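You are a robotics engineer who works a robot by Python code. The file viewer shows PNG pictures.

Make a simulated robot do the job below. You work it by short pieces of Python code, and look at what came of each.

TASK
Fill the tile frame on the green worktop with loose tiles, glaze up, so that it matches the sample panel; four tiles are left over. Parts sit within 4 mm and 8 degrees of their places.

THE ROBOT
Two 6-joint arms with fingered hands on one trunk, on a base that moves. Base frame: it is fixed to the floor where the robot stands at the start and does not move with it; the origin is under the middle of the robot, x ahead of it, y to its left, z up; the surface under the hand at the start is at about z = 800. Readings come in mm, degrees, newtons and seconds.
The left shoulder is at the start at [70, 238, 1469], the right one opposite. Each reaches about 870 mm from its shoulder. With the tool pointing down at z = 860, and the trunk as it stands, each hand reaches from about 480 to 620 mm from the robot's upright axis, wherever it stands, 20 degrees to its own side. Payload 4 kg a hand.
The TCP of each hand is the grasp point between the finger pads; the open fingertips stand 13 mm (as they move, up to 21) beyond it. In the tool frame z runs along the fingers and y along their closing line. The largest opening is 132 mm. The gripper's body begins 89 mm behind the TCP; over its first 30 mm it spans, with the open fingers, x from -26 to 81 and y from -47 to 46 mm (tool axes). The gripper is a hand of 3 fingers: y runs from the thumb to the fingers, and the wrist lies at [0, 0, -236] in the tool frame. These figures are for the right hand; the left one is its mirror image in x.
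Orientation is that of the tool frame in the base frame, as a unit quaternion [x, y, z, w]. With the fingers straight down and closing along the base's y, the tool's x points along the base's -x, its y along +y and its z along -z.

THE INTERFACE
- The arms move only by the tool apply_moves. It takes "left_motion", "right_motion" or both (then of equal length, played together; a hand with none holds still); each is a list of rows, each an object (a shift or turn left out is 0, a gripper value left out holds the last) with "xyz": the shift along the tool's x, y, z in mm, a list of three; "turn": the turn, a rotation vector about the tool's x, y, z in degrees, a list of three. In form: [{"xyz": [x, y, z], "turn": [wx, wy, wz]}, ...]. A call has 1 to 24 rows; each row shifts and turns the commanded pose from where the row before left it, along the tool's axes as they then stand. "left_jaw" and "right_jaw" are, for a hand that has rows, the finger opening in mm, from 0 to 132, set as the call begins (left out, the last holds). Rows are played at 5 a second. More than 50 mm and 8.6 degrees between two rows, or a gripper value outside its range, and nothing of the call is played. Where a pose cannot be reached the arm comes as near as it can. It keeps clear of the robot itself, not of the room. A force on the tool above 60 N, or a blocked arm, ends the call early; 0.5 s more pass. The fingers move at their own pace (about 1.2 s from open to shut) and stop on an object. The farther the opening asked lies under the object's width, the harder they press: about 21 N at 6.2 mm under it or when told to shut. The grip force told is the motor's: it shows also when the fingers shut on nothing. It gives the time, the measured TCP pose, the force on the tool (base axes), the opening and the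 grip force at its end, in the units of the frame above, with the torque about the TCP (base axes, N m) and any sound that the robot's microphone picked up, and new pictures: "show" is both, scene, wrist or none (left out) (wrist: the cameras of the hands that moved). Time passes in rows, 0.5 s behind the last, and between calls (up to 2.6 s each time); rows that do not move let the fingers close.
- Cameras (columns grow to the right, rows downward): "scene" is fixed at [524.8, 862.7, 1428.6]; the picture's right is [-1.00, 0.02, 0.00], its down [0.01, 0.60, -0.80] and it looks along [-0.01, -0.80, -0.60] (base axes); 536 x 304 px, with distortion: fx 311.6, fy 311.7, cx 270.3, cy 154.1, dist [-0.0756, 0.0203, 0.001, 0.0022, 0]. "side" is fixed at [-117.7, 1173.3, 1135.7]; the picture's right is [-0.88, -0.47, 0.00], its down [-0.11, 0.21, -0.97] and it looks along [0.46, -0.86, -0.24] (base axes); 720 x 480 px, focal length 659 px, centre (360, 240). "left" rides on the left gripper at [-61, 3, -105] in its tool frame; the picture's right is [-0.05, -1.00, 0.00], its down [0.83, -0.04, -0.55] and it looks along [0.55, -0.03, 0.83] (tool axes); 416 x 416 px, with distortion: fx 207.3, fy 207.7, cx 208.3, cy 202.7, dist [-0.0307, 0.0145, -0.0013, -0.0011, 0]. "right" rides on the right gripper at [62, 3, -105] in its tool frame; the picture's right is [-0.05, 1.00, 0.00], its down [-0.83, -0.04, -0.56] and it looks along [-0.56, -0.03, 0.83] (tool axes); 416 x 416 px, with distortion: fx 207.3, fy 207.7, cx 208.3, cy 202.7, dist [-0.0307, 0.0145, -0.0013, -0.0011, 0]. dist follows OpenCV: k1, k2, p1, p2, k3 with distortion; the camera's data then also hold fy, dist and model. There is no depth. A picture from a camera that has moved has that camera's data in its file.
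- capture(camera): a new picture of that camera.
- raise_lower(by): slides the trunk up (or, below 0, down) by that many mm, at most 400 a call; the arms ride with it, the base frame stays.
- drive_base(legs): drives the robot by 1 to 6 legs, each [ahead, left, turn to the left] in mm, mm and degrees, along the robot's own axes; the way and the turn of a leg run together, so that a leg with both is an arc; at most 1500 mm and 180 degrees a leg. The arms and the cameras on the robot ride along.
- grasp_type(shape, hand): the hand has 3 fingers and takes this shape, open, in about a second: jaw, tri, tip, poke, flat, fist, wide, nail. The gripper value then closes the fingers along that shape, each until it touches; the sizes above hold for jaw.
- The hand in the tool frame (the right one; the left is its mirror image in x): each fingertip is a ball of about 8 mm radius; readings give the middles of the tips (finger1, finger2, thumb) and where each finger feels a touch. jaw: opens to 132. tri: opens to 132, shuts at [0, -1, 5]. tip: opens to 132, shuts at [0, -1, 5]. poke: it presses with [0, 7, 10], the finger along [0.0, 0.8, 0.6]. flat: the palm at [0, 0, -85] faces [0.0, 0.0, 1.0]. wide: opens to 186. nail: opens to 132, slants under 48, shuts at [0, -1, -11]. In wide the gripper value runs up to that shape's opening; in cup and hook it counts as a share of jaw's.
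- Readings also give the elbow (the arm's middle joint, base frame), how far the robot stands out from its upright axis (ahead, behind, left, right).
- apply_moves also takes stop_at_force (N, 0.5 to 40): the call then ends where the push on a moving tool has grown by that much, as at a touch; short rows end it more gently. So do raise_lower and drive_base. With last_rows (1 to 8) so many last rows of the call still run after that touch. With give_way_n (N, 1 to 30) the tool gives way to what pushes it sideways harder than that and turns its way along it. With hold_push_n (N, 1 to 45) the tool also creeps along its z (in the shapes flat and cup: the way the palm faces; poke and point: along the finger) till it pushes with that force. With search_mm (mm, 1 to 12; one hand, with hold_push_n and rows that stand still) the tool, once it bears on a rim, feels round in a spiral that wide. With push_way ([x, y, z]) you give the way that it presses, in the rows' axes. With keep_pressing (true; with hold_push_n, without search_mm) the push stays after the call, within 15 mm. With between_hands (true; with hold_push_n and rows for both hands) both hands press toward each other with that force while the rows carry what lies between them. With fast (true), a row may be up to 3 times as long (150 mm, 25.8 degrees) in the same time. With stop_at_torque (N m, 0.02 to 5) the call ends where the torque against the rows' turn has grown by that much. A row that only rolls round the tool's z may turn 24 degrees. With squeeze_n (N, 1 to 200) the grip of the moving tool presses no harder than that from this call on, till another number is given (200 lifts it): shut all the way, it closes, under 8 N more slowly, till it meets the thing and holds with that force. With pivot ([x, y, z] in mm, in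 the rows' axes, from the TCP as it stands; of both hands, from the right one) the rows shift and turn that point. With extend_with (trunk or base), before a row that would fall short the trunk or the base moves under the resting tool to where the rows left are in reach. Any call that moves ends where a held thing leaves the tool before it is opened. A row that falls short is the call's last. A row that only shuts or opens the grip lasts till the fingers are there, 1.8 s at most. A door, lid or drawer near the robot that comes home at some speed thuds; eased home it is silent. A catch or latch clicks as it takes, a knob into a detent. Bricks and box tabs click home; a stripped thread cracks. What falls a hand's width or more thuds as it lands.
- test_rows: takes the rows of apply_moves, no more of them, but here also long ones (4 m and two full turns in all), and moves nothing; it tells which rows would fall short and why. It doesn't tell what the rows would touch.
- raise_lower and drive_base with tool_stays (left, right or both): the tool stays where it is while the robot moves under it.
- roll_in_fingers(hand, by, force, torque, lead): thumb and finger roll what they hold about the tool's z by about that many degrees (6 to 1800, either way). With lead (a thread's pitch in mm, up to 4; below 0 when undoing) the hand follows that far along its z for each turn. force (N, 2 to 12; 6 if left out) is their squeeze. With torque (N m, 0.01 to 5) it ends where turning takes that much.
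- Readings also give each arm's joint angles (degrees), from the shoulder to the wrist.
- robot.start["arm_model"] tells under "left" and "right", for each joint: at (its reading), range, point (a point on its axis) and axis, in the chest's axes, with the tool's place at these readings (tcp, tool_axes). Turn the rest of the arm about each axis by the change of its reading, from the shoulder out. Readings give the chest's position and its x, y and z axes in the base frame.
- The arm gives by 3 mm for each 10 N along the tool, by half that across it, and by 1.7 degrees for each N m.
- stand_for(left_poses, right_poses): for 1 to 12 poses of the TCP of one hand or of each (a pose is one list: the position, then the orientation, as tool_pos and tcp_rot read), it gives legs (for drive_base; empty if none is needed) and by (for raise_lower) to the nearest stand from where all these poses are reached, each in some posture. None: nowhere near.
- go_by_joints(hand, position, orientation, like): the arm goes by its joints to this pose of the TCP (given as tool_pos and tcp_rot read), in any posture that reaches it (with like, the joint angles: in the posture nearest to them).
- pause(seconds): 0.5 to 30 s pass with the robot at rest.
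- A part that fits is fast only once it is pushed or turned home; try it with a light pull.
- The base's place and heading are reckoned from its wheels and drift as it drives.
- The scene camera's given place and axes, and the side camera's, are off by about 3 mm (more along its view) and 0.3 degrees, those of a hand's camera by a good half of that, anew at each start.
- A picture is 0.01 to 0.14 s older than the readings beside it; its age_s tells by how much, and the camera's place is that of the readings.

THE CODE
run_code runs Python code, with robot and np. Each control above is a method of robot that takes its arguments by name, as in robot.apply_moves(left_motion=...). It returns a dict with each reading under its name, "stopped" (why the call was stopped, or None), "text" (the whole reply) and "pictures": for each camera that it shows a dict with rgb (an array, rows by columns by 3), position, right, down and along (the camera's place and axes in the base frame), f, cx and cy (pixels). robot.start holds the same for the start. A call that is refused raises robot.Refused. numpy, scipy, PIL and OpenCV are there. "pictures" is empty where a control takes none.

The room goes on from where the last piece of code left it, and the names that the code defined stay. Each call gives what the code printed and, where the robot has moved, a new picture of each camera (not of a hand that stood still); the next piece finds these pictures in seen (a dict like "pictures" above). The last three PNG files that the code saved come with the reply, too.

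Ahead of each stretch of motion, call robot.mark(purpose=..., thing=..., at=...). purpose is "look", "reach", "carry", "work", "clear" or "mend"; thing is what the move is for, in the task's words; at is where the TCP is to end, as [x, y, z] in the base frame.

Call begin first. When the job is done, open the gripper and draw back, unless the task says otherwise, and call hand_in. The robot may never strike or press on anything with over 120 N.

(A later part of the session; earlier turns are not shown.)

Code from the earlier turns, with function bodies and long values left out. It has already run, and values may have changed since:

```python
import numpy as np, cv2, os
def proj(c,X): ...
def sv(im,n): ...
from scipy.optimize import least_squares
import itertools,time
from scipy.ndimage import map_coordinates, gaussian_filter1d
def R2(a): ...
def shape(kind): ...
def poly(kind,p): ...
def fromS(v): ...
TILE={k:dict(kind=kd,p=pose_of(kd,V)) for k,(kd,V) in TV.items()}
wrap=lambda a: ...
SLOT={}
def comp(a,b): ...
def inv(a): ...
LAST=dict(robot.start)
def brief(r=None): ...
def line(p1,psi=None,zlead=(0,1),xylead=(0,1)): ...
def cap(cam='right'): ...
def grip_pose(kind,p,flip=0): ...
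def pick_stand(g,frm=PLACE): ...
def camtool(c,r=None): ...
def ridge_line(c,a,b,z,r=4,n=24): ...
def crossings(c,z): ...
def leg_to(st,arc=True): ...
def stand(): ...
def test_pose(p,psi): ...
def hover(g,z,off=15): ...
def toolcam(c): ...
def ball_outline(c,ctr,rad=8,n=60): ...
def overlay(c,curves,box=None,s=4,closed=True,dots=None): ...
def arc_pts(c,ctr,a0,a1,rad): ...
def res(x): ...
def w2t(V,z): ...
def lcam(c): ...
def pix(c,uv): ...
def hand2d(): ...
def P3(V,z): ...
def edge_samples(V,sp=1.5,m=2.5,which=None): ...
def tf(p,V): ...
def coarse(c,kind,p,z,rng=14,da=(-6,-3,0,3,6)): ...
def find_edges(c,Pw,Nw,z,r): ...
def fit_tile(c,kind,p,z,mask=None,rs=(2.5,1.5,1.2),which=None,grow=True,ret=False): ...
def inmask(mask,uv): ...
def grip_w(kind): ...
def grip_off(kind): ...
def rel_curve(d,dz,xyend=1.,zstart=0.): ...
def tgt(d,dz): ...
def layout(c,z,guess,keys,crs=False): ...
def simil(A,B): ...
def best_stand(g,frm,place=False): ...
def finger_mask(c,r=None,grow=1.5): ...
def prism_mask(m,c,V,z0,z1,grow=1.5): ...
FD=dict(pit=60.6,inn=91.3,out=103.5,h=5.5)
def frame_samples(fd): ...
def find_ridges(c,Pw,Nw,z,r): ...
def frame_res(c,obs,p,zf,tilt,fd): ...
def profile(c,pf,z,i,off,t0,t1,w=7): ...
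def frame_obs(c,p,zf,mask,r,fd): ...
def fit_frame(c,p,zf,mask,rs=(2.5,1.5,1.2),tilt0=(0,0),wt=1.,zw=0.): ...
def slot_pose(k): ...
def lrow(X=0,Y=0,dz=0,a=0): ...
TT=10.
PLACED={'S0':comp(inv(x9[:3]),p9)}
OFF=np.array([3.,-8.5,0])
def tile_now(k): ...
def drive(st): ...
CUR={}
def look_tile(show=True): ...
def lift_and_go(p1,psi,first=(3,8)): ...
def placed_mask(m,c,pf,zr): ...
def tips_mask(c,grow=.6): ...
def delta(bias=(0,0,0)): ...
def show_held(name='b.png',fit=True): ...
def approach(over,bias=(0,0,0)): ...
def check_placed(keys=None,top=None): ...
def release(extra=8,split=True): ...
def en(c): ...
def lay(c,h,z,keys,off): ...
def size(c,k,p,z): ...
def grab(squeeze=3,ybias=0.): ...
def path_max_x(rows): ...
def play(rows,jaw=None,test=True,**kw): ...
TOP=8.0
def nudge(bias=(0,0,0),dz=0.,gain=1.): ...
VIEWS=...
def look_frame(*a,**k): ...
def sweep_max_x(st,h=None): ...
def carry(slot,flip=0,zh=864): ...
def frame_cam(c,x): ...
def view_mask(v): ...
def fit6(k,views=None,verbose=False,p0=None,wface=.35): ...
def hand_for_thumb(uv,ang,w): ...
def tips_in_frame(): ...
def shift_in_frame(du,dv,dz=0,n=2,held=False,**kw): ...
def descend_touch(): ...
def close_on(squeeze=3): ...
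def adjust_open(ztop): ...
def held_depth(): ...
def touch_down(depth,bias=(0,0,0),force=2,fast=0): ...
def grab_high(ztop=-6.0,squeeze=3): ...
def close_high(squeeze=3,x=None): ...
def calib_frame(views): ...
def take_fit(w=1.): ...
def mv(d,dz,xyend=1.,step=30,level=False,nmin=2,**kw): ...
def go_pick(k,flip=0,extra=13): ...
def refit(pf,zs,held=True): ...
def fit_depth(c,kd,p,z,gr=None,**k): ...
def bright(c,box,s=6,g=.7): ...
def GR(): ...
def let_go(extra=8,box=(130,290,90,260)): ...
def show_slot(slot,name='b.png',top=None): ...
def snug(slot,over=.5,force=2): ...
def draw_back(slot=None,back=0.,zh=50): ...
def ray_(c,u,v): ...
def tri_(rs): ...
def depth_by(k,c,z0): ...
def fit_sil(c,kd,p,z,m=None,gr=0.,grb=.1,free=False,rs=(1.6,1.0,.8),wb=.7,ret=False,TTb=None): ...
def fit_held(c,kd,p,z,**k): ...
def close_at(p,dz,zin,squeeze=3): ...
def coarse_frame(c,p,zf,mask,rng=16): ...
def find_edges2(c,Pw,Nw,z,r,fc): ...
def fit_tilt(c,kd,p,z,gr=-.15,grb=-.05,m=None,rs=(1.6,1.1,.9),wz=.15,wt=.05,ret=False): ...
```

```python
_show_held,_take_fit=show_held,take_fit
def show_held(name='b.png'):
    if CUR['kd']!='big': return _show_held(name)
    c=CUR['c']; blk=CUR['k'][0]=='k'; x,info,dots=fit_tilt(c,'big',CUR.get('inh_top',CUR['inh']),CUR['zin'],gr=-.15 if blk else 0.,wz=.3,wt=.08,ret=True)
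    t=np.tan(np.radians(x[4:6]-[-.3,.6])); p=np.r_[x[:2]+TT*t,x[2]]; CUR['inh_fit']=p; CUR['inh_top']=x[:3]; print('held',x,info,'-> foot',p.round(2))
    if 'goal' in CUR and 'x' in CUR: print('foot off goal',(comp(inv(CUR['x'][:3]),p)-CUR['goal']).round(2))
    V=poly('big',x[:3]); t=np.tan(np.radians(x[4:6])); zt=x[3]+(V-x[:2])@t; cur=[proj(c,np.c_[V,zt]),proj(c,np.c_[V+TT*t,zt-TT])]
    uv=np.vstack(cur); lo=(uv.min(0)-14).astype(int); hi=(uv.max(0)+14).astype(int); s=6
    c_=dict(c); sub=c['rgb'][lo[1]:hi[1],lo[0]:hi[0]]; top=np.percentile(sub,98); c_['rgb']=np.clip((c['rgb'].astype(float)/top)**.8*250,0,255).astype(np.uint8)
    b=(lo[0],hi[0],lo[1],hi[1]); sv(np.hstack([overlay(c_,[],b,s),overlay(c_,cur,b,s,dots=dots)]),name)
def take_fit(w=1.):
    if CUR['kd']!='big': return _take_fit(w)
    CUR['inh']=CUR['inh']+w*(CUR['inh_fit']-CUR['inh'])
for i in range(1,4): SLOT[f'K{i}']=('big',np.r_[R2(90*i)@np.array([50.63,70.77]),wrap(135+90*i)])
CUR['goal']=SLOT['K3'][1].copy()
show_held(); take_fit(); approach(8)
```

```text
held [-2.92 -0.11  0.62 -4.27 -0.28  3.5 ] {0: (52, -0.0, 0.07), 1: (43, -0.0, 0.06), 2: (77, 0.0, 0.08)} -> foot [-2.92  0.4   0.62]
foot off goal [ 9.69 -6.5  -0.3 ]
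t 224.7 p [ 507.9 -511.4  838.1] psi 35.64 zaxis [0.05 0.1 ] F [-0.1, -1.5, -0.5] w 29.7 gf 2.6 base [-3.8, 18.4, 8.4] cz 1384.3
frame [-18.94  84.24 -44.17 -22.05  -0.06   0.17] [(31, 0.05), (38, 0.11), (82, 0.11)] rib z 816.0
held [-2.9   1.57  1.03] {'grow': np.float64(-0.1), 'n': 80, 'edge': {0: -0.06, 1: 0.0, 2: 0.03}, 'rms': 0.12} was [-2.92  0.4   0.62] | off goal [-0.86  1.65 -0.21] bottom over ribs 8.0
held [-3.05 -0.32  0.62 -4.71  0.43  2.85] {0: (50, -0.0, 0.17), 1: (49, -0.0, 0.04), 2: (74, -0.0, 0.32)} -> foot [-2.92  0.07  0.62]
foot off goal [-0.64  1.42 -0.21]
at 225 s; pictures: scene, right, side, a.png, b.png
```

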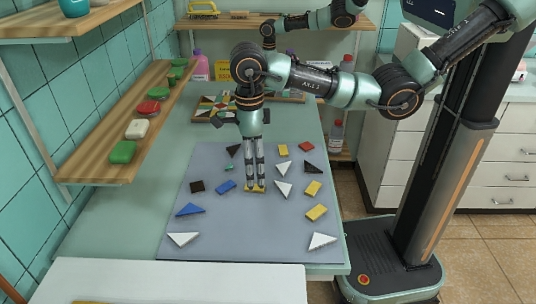

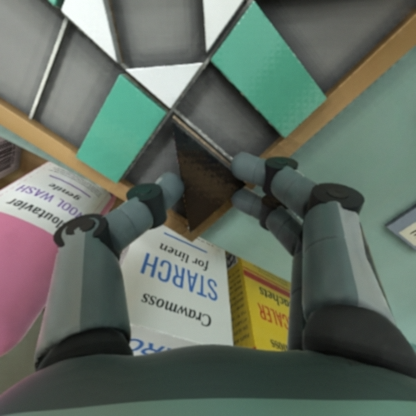

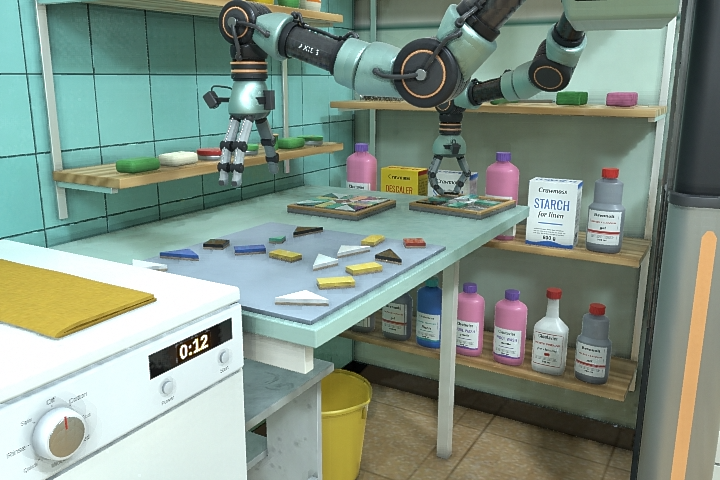

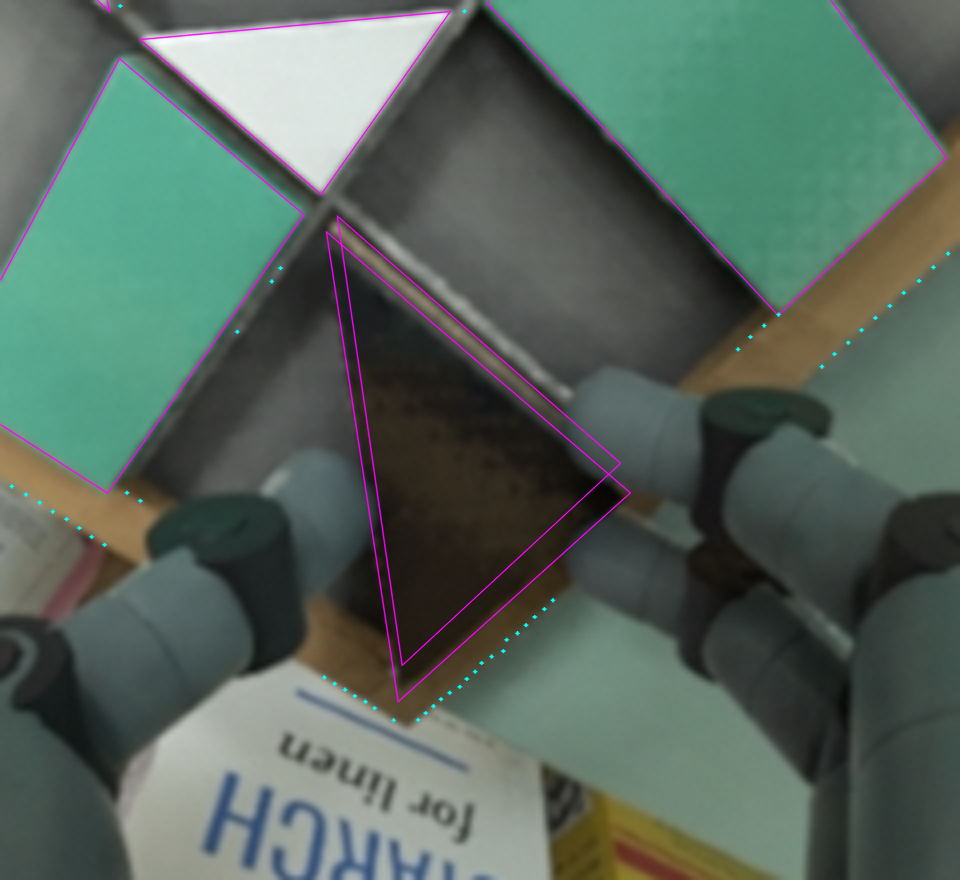

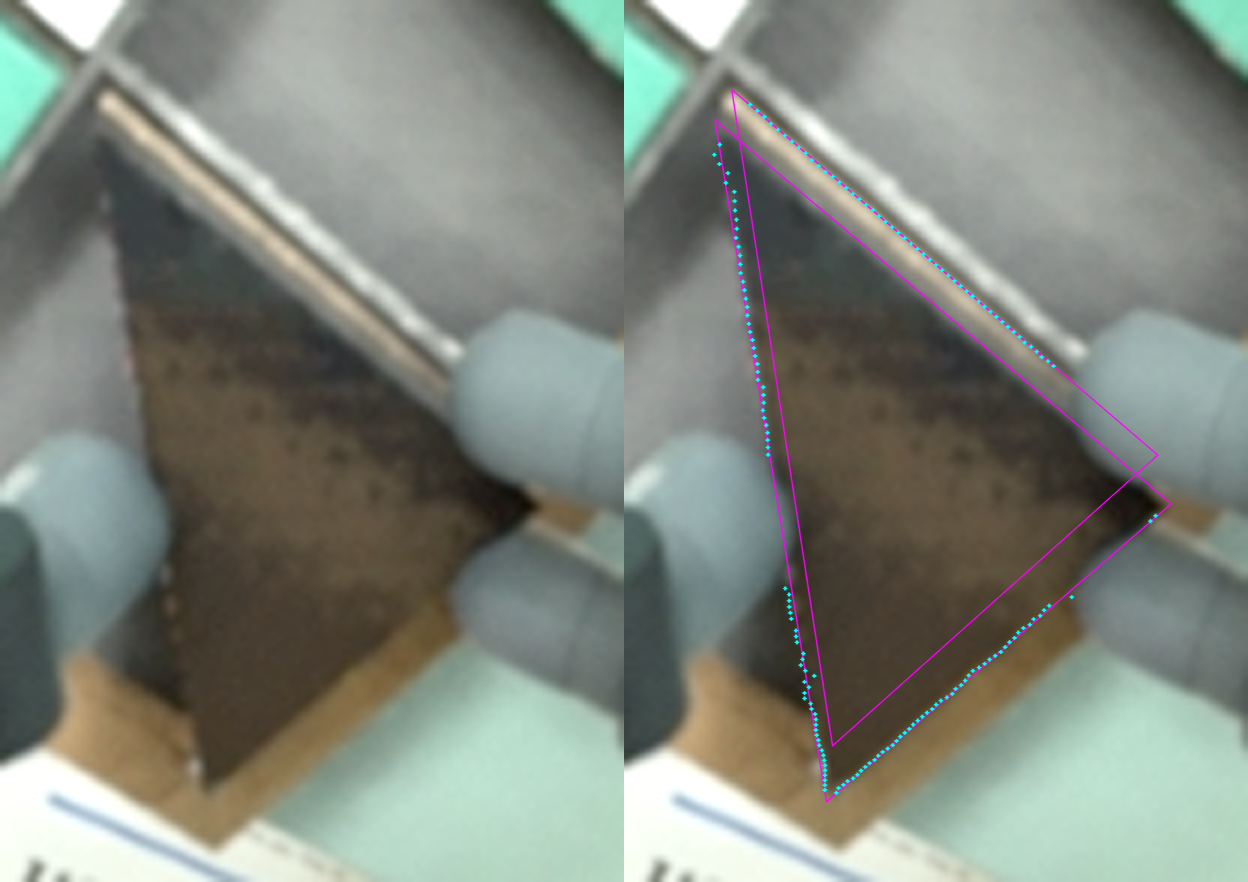

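```python
take_fit(.5); nudge(dz=-2.6)
```

```text
corr [-0.53 -1.61  0.21]
t 225.3 p [ 507.6 -515.3  835.1] psi 36.15 zaxis [0.05 0.1 ] F [-0.5, 0.2, -0.1] w 29.7 gf 2.7 base [-3.8, 18.4, 8.4] cz 1384.4
frame [-16.95  87.1  -44.58 -20.22  -0.12   0.12] [(38, 0.06), (36, 0.09), (78, 0.11)] rib z 814.9
held [-3.36  0.43  0.62] {'grow': np.float64(-0.46), 'n': 87, 'edge': {0: 0.01, 1: 0.0, 2: -0.01}, 'rms': 0.11} was [-2.92  0.23  0.62] | off goal [ 0.19 -1.39  0.2 ] bottom over ribs 6.1
held [-3.11 -0.09  0.39 -4.63  0.59  2.4 ] {0: (50, 0.0, 0.19), 1: (49, 0.0, 0.05), 2: (69, 0.01, 0.33)} -> foot [-2.95  0.22  0.39]
foot off goal [ 0.17 -1.43 -0.03]
at 225 s; pictures: scene, side, a.png, b.png
```

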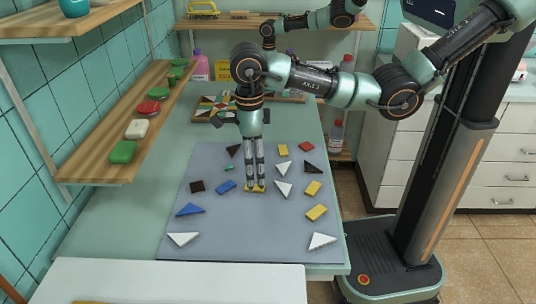

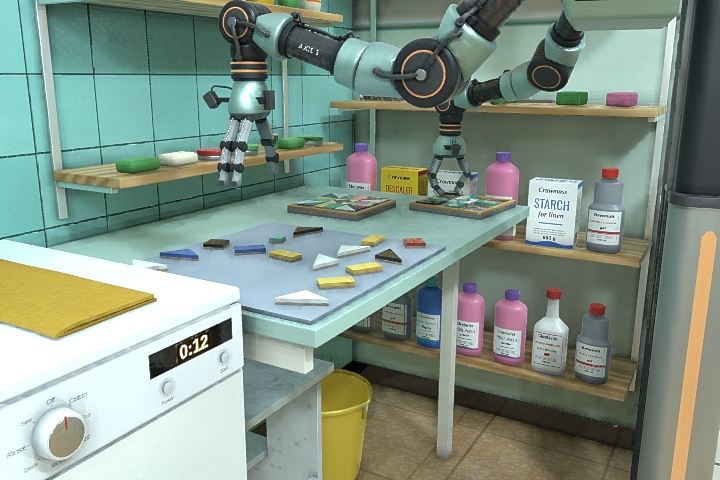

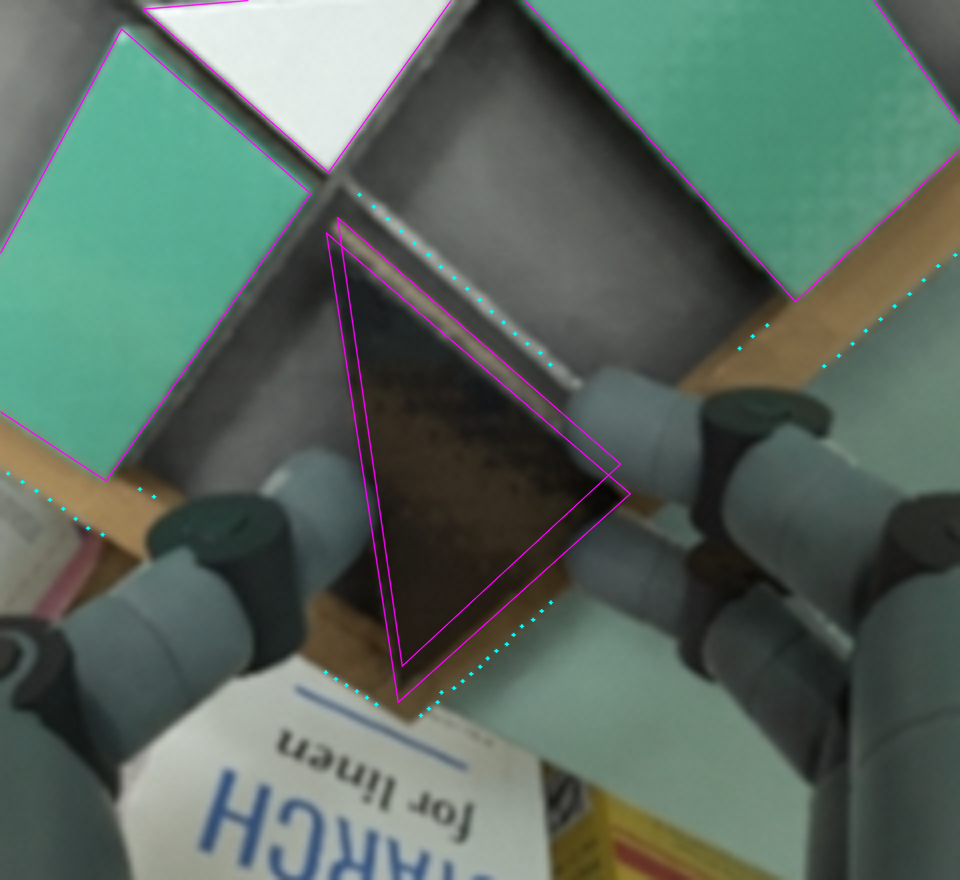

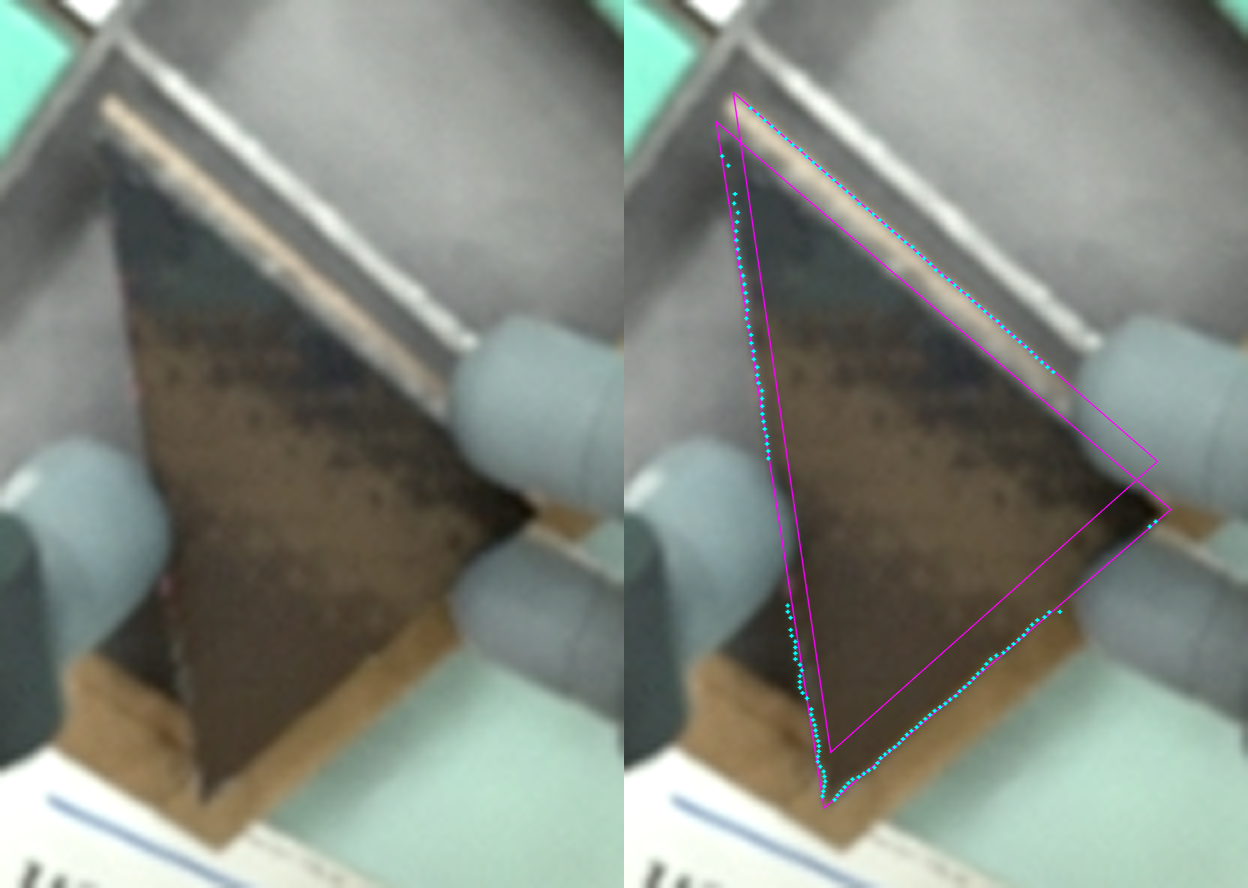

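```python
LOG=[]
def fine(du,dv,dz=0.,da=0.,show=True):
    x=CUR['x']; v=R2(x[2])@np.array([du,dv]); d=(v[0],v[1],da); h0=inv(x[:3]); j0=np.array(LAST['right_joint angles'])
    play([lrow(v[0],v[1],dz,da)],test=False); brief()
    look_frame(pf=comp(inv(d),x[:3]),zf=x[3]-dz); h1=inv(CUR['x'][:3])
    got=np.r_[h1[:2]-h0[:2],x[3]-CUR['x'][3],wrap(h1[2]-h0[2])]; print('asked',np.round([du,dv,dz,da],2),'got',got.round(2),'joints',(np.array(LAST['right_joint angles'])-j0).round(1)); LOG.append(([du,dv,dz,da],got))
    if show: show_held()
take_fit(.5); fine(-.15,.45,-.6)
```

```text
t 225.7 p [ 508.7 -514.1  834.5] psi 36.15 zaxis [-0.1   0.05] F [-0.3, 0.1, 0.5] w 29.7 gf 3.2 base [-3.8, 18.4, 8.4] cz 1384.4
frame [-17.04  86.96 -44.57 -19.51  -0.16   0.03] [(40, 0.06), (38, 0.08), (80, 0.1)] rib z 815.0
held [-3.39  0.11  0.1 ] {'grow': np.float64(-0.24), 'n': 87, 'edge': {0: 0.01, 1: -0.01, 2: -0.0}, 'rms': 0.1} was [-2.94  0.23  0.5 ] | off goal [ 0.15 -1.26  0.07] bottom over ribs 5.4
asked [-0.15  0.45 -0.6   0.  ] got [-0.04  0.15 -0.71 -0.01] joints [ 0.2 -0.1  0.  -0.3 -0.1  0.  -0.1]
held [-3.1   0.07  0.3  -4.08 -0.08  1.78] {0: (49, 0.01, 0.18), 1: (49, 0.0, 0.04), 2: (72, 0.0, 0.35)} -> foot [-3.06  0.28  0.3 ]
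foot off goal [ 0.02 -1.31 -0.13]
at 226 s; pictures: scene, side, a.png, b.png
```

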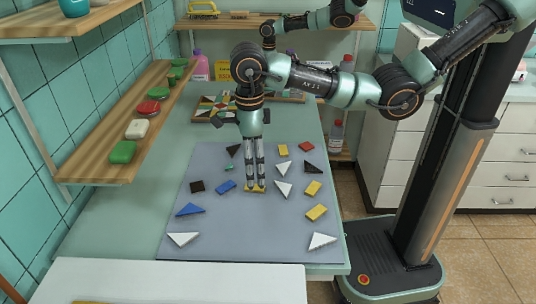

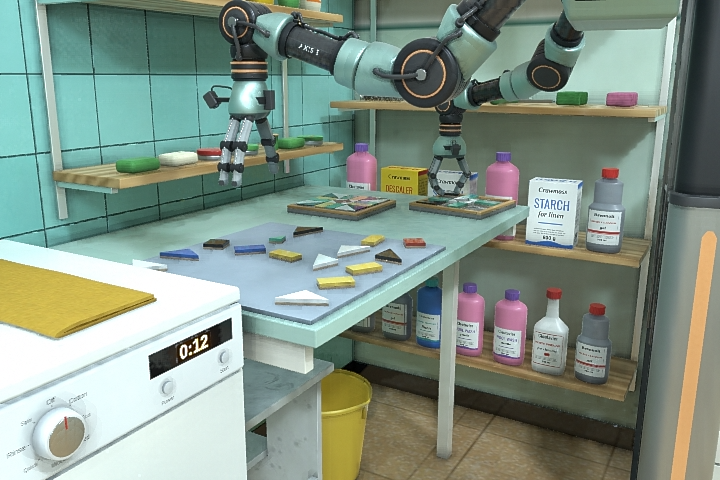

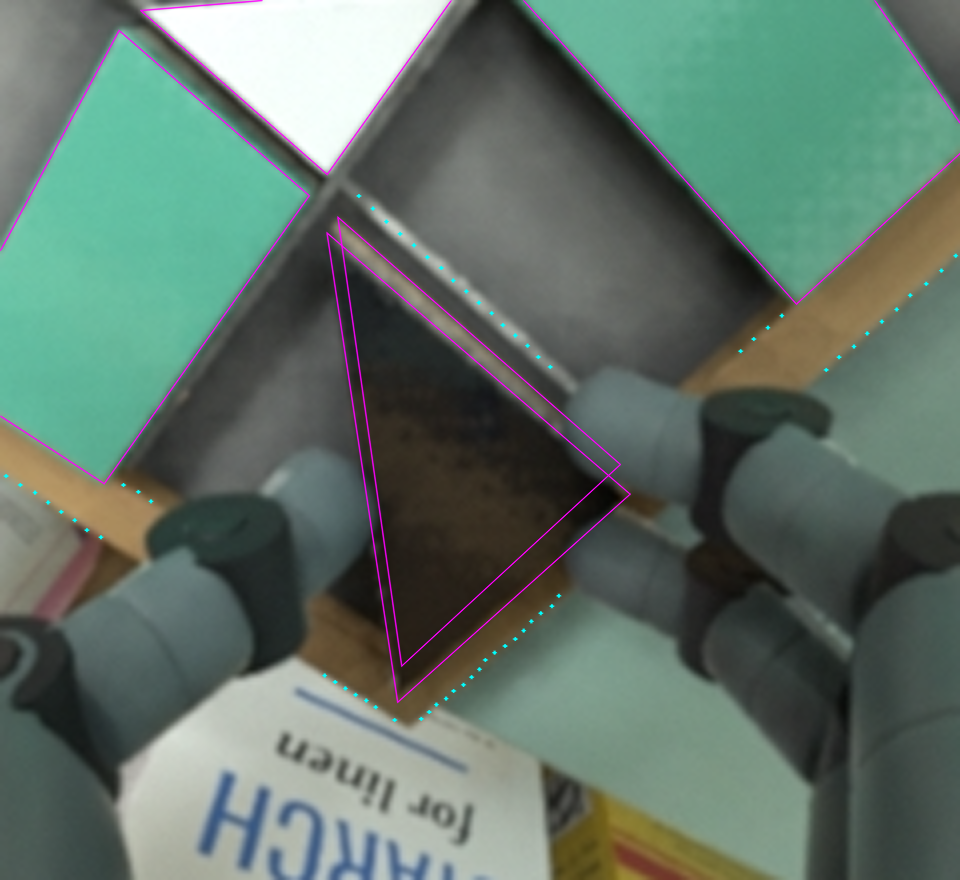

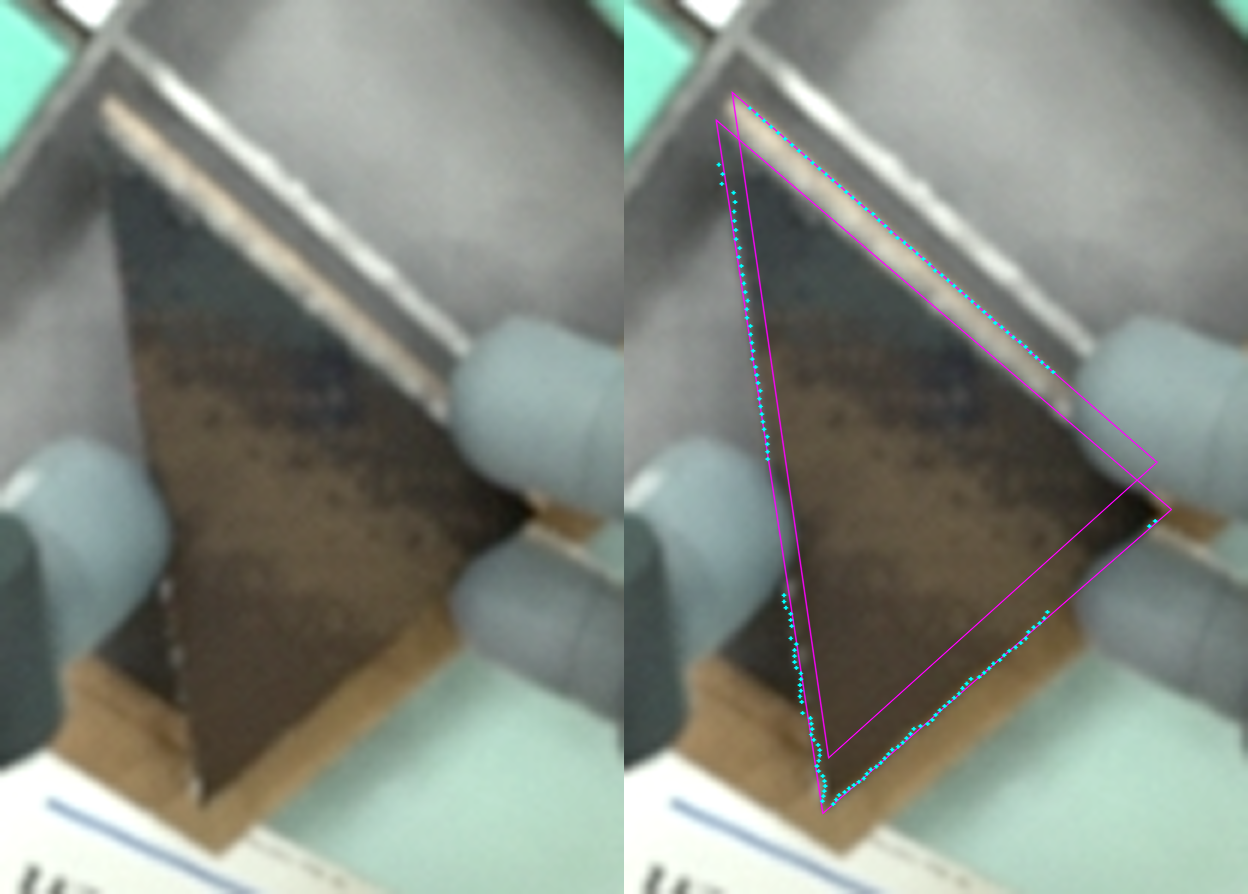

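```python
fine(-.3,1.15,0.)
```

```text
t 226.1 p [ 509.2 -513.9  833.6] psi 36.15 zaxis [-0.1   0.05] F [-1.6, 0.4, -0.6] w 29.7 gf 3.4 base [-3.8, 18.4, 8.4] cz 1384.4
frame [-17.87  86.37 -44.53 -18.82  -0.17   0.04] [(39, 0.04), (37, 0.09), (79, 0.09)] rib z 814.8
held [-3.22  1.22 -0.02] {'grow': np.float64(0.09), 'n': 77, 'edge': {0: 0.01, 1: -0.02, 2: -0.01}, 'rms': 0.14} was [-2.94  0.23  0.5 ] | off goal [ 0.28 -0.31  0.04] bottom over ribs 4.7
asked [-0.3   1.15  0.    0.  ] got [ 0.14  0.95 -0.69 -0.04] joints [ 0.  -0.2  0.   0.1 -0.2  0.1  0.1]
held [-3.17  0.01  0.23 -4.06  0.28  3.25] {0: (47, 0.01, 0.15), 1: (49, -0.01, 0.04), 2: (69, -0.0, 0.36)} -> foot [-3.07  0.47  0.23]
foot off goal [ 0.02 -0.23 -0.24]
at 226 s; pictures: scene, side, a.png, b.png
```

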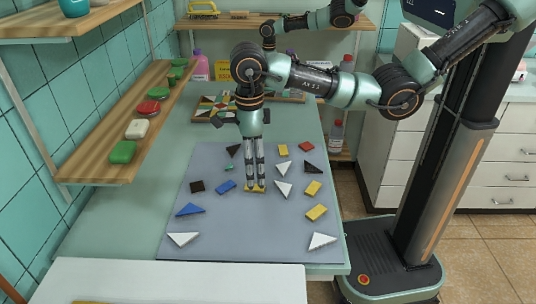

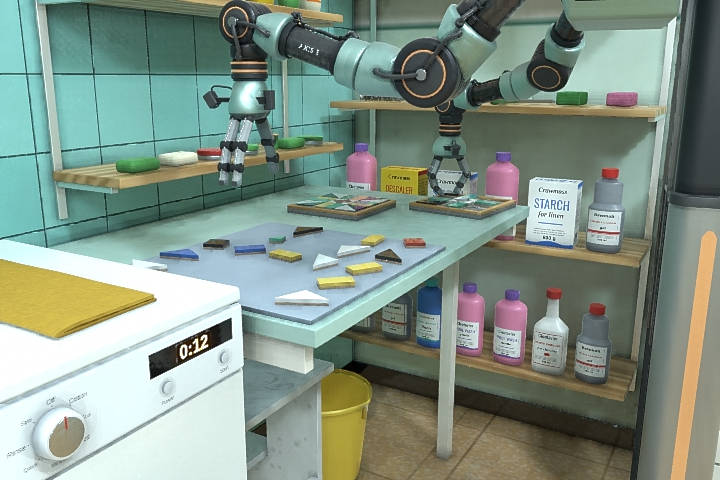

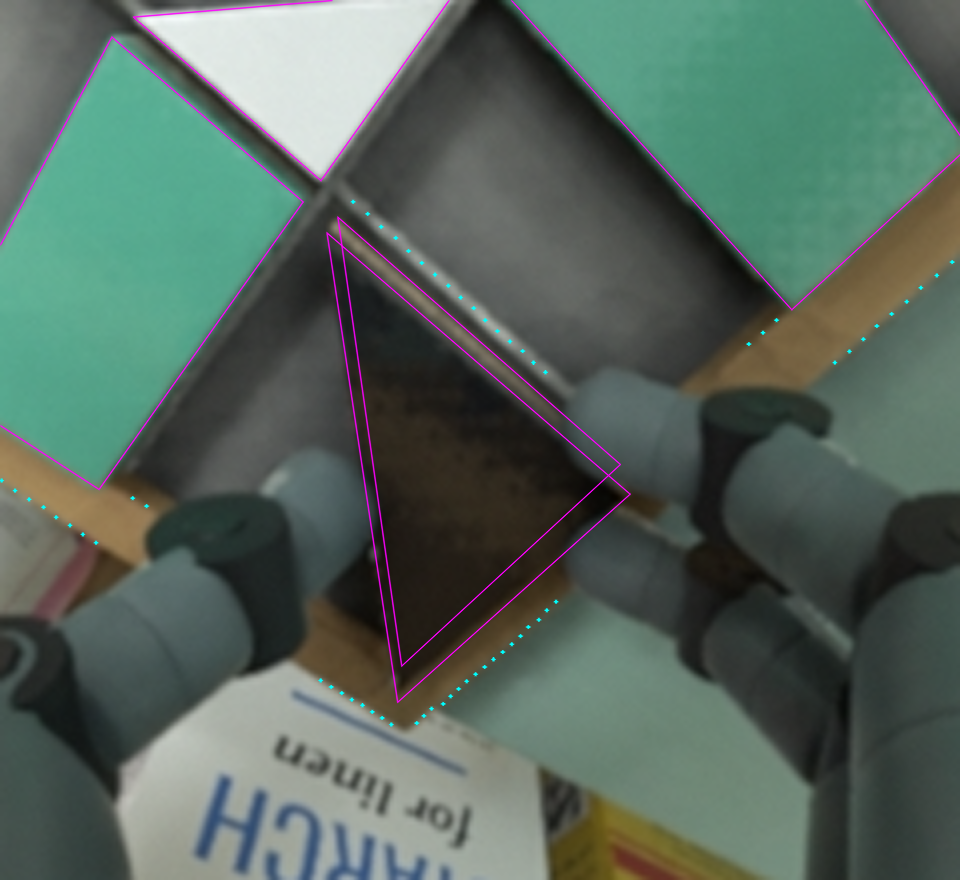

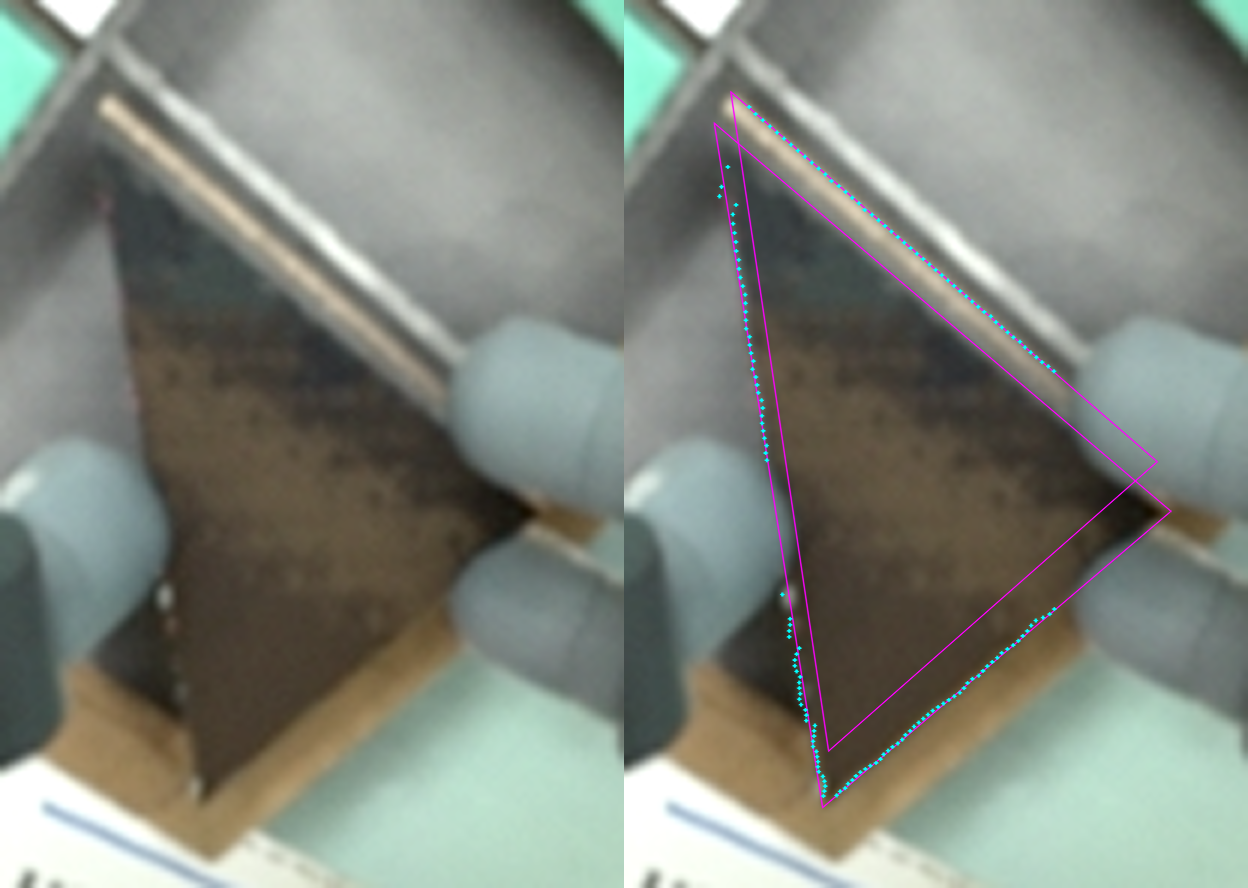

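```python
take_fit(); let_go(8)
def placed_tilt(slot,wz=.1,wt=.03):
    c,x=CUR['c'],CUR['x']; cf=frame_cam(c,x); blk=slot[0]=='K'
    o=fit_tilt(cf,SLOT[slot][0],PLACED[slot],TOP,gr=-.15 if blk else 0.,m=finger_mask(c,grow=.5),wz=wz,wt=wt); print(slot,'silhouette',*o); return o[0]
placed_tilt('K3')
```

```text
t 227.1 p [ 509.5 -513.7  833.7] psi 36.15 zaxis [0.05 0.1 ] F [0.3, -0.2, 0.3] w 36.5 gf 0.2 base [-3.8, 18.4, 8.4] cz 1384.4
[[11.7, 25.8, 4.5], [-11.7, 25.2, 6.2], [-0.5, -26.5, 3.8]] None
frame [-18.29  86.21 -44.58 -18.93  -0.08  -0.  ] [(23, 0.02), (37, 0.11), (82, 0.12)] rib z 814.8
before [ 70.79 -50.86  44.76]
K3 [ 70.92 -50.09  44.73] off [ 0.15  0.54 -0.27] {'grow': np.float64(-0.15), 'n': 98, 'edge': {0: 0.0, 1: -0.0, 2: -0.01}, 'rms': 0.09}
[array([ 83.7, -22.1,  14.4]), array([ 99.7, -39.2,  12.7]), array([ 55. , -67.5,  15.1])]
K3 silhouette [ 71.95 -51.23  44.43   6.77  -3.28  -0.68] {0: (66, 0.0, 0.11), 1: (32, -0.0, 0.09), 2: (74, 0.0, 0.26)}
at 227 s; pictures: scene, right, side, a.png, b.png
```

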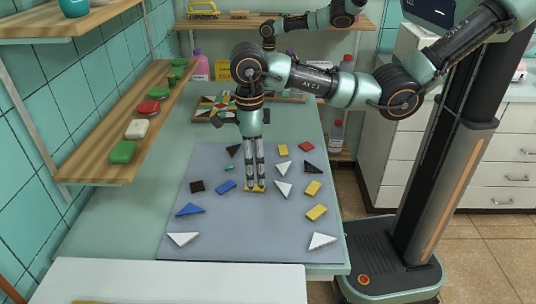

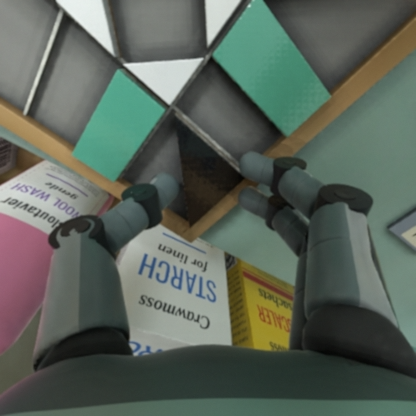

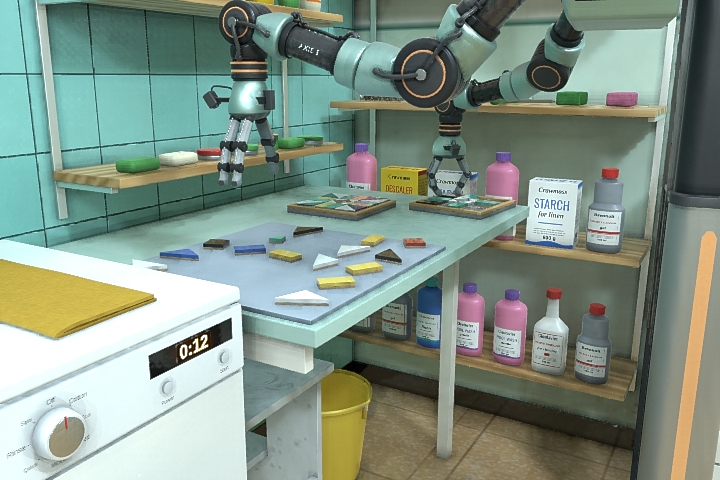

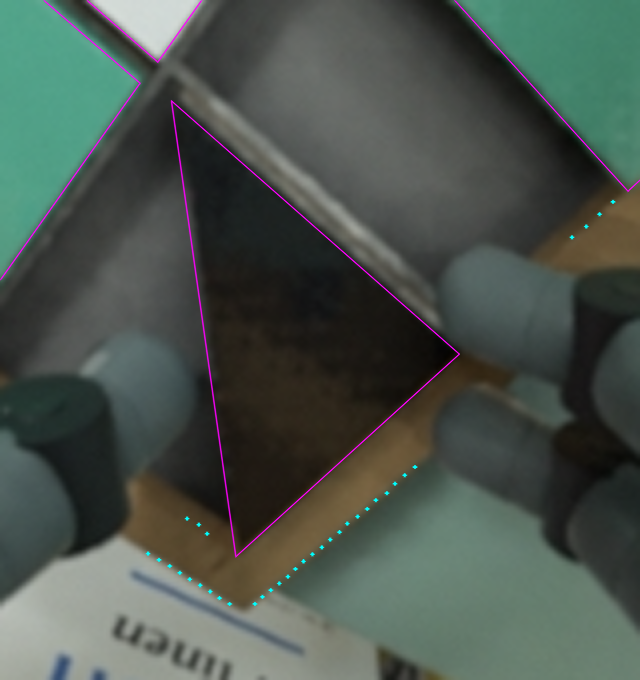

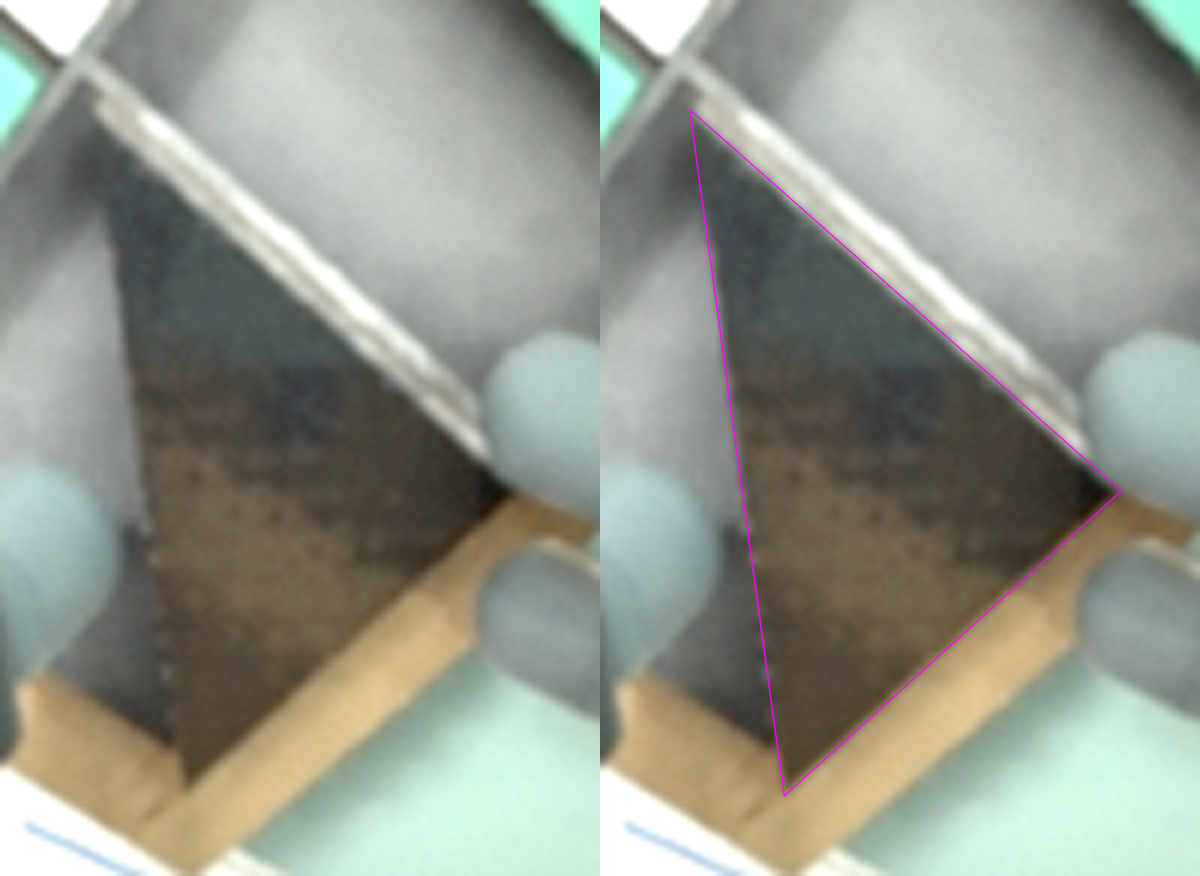

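```python
draw_back(); go_pick('k3',0)
```

```text
t 228.3 p [ 515.6 -522.3  865.9] psi 36.15 zaxis [-0.1   0.05] F [0.3, 0.1, 1.2] w 38.6 gf 0.0 base [-3.8, 18.4, 8.4] cz 1384.4
frame [-18.37  97.67 -44.63 -51.3   -0.17   0.07] [(20, 0.04), (34, 0.11), (110, 0.09)] rib z 814.6
K3 [ 71.01 -50.34  44.8 ] off [ 0.24  0.29 -0.2 ] {'grow': np.float64(-0.17), 'n': 114, 'edge': {0: 0.0, 1: -0.0, 2: -0.01}, 'rms': 0.09}
K3 pose [ 71.01 -50.52  45.05] dz -1.3 tilt [2.8 0.6] grow -0.12 corners [(90, -88, -0.8), (90, -32, -0.2), (34, -32, -2.9)] views 2
stand [ -2.4 120.   34. ] grip [383.2 110.   39.9]
t 234.0 p [391.   99.9 863.6] psi 40.05 zaxis [0.15 0.06] F [-0.1, -0.1, -0.2] w 44.4 gf 0.1 base [-7.5, 119.3, 33.4] cz 1385.2
hover miss [ 0.1 -0.9  0.6]
tile [ 0.3  12.76  0.29] expected [-1.8 12.8 -0.2] {'grow': np.float64(-0.19), 'n': 102, 'edge': {0: 0.0, 1: -0.01, 2: -0.01}, 'rms': 0.1}
at 234 s; pictures: scene, right, left, side, b.png, a.png
```

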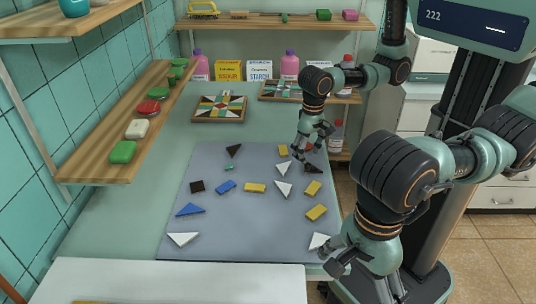

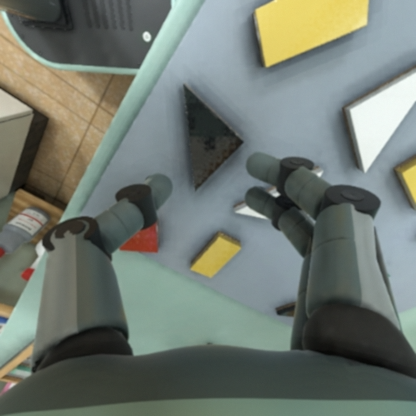

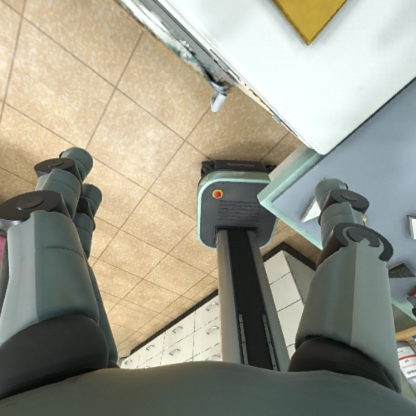

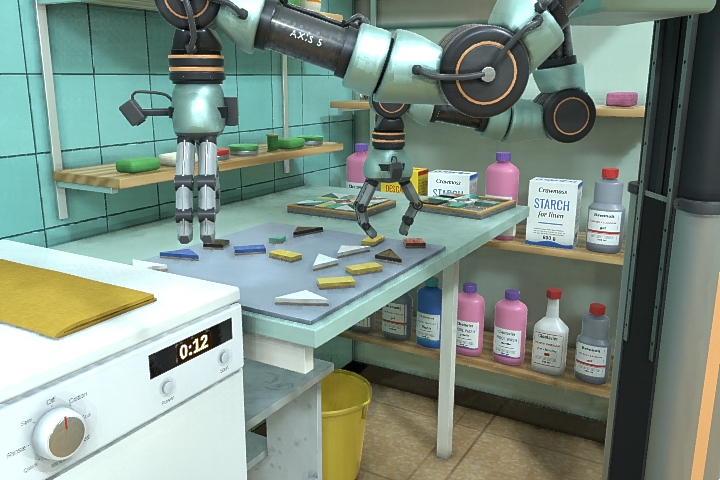

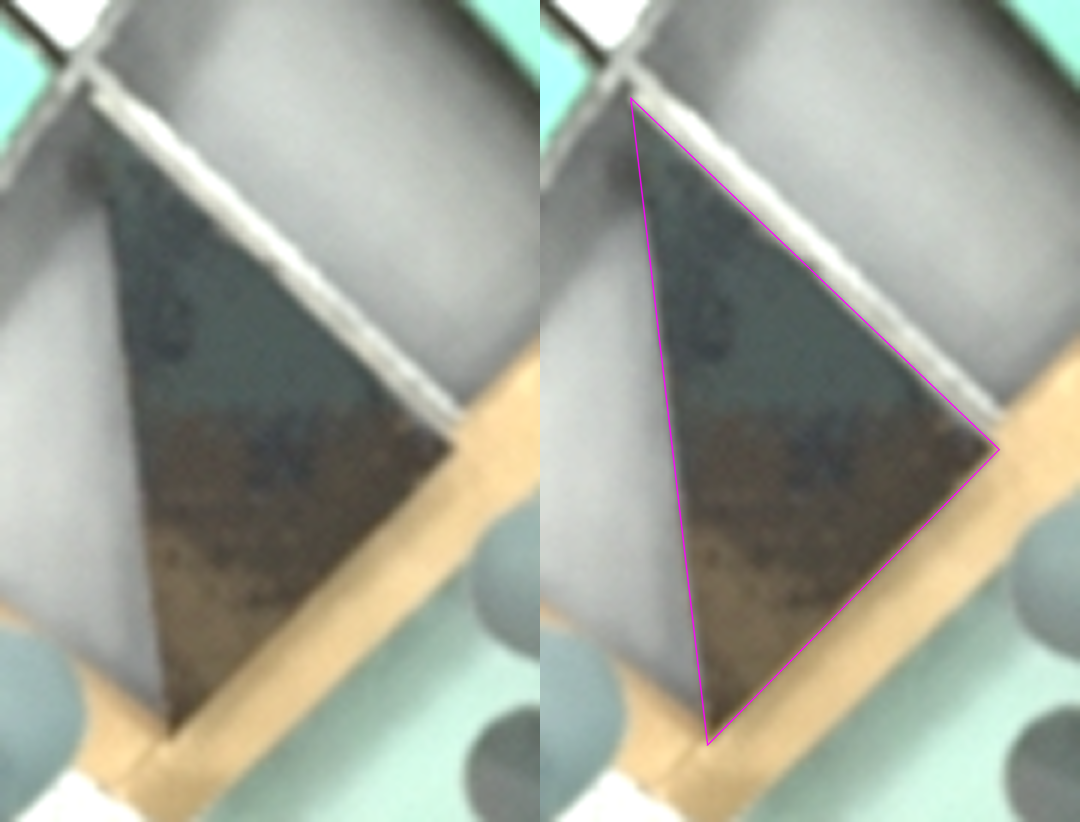

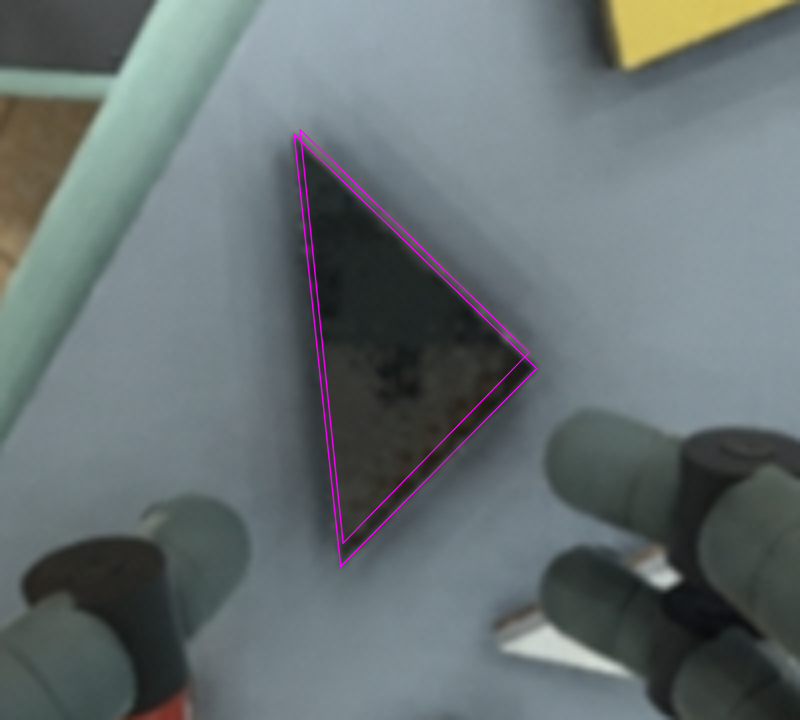

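```python
def grab_big(ztop=-4.6):
    k,kd=CUR['k'],CUR['kd']; gr=-.15 if k[0]=='k' else 0.; c=CUR['c_hover']
    xh,info=fit_tilt(c,kd,CUR['pl'],CUR['z'],gr=gr,m=finger_mask(c),wz=.8,wt=2); print('hover',xh,info,round(CUR['z'],1)); pl=xh[:3]; zh=xh[3]
    d=grip_pose(kd,comp(pl,(0,-.3,0))); w=comp(hand2d(),pl); OFF[:2]=w[:2]-TILE[k]['p'][:2]
    mv(d,zh-ztop,xyend=.7,step=12); brief(); print(LAST.get('right_touch'))
    c=lcam(cap()); m=finger_mask(c,grow=.5); p=coarse(c,kd,comp(inv(d),pl),ztop,rng=4,da=(0,)); x,info,dots=fit_tilt(c,kd,p,ztop,gr=gr,m=m,rs=(2.2,1.4,1),wz=.05,wt=2,ret=True); print('open',x,info); CUR.update(c_open=c,x_open=x[:4])
    sv(overlay(c,[proj(c,P3(poly(kd,x[:3]),zz)) for zz in (x[3],x[3]-TT)],(130,290,90,260),5,dots=dots),'c.png')
grab_big()
```

```text
hover [  0.44  13.16   0.28 -43.89   0.02  -0.  ] {0: (66, 0.0, 0.13), 1: (48, 0.09, 0.18), 2: (74, 0.03, 0.35)} -44.3
t 235.3 p [385.8 112.5 821.9] psi 40.05 zaxis [0. 0.] F [-0.1, 0.3, 0.3] w 44.4 gf 0.1 base [-7.5, 119.3, 33.4] cz 1385.2
None
open [-3.18  0.29  0.43 -3.91 -0.01  0.01] {0: (60, -0.0, 0.24), 1: (65, 0.0, 0.11), 2: (92, -0.0, 0.44)}
at 235 s; pictures: scene, right, side, c.png
```

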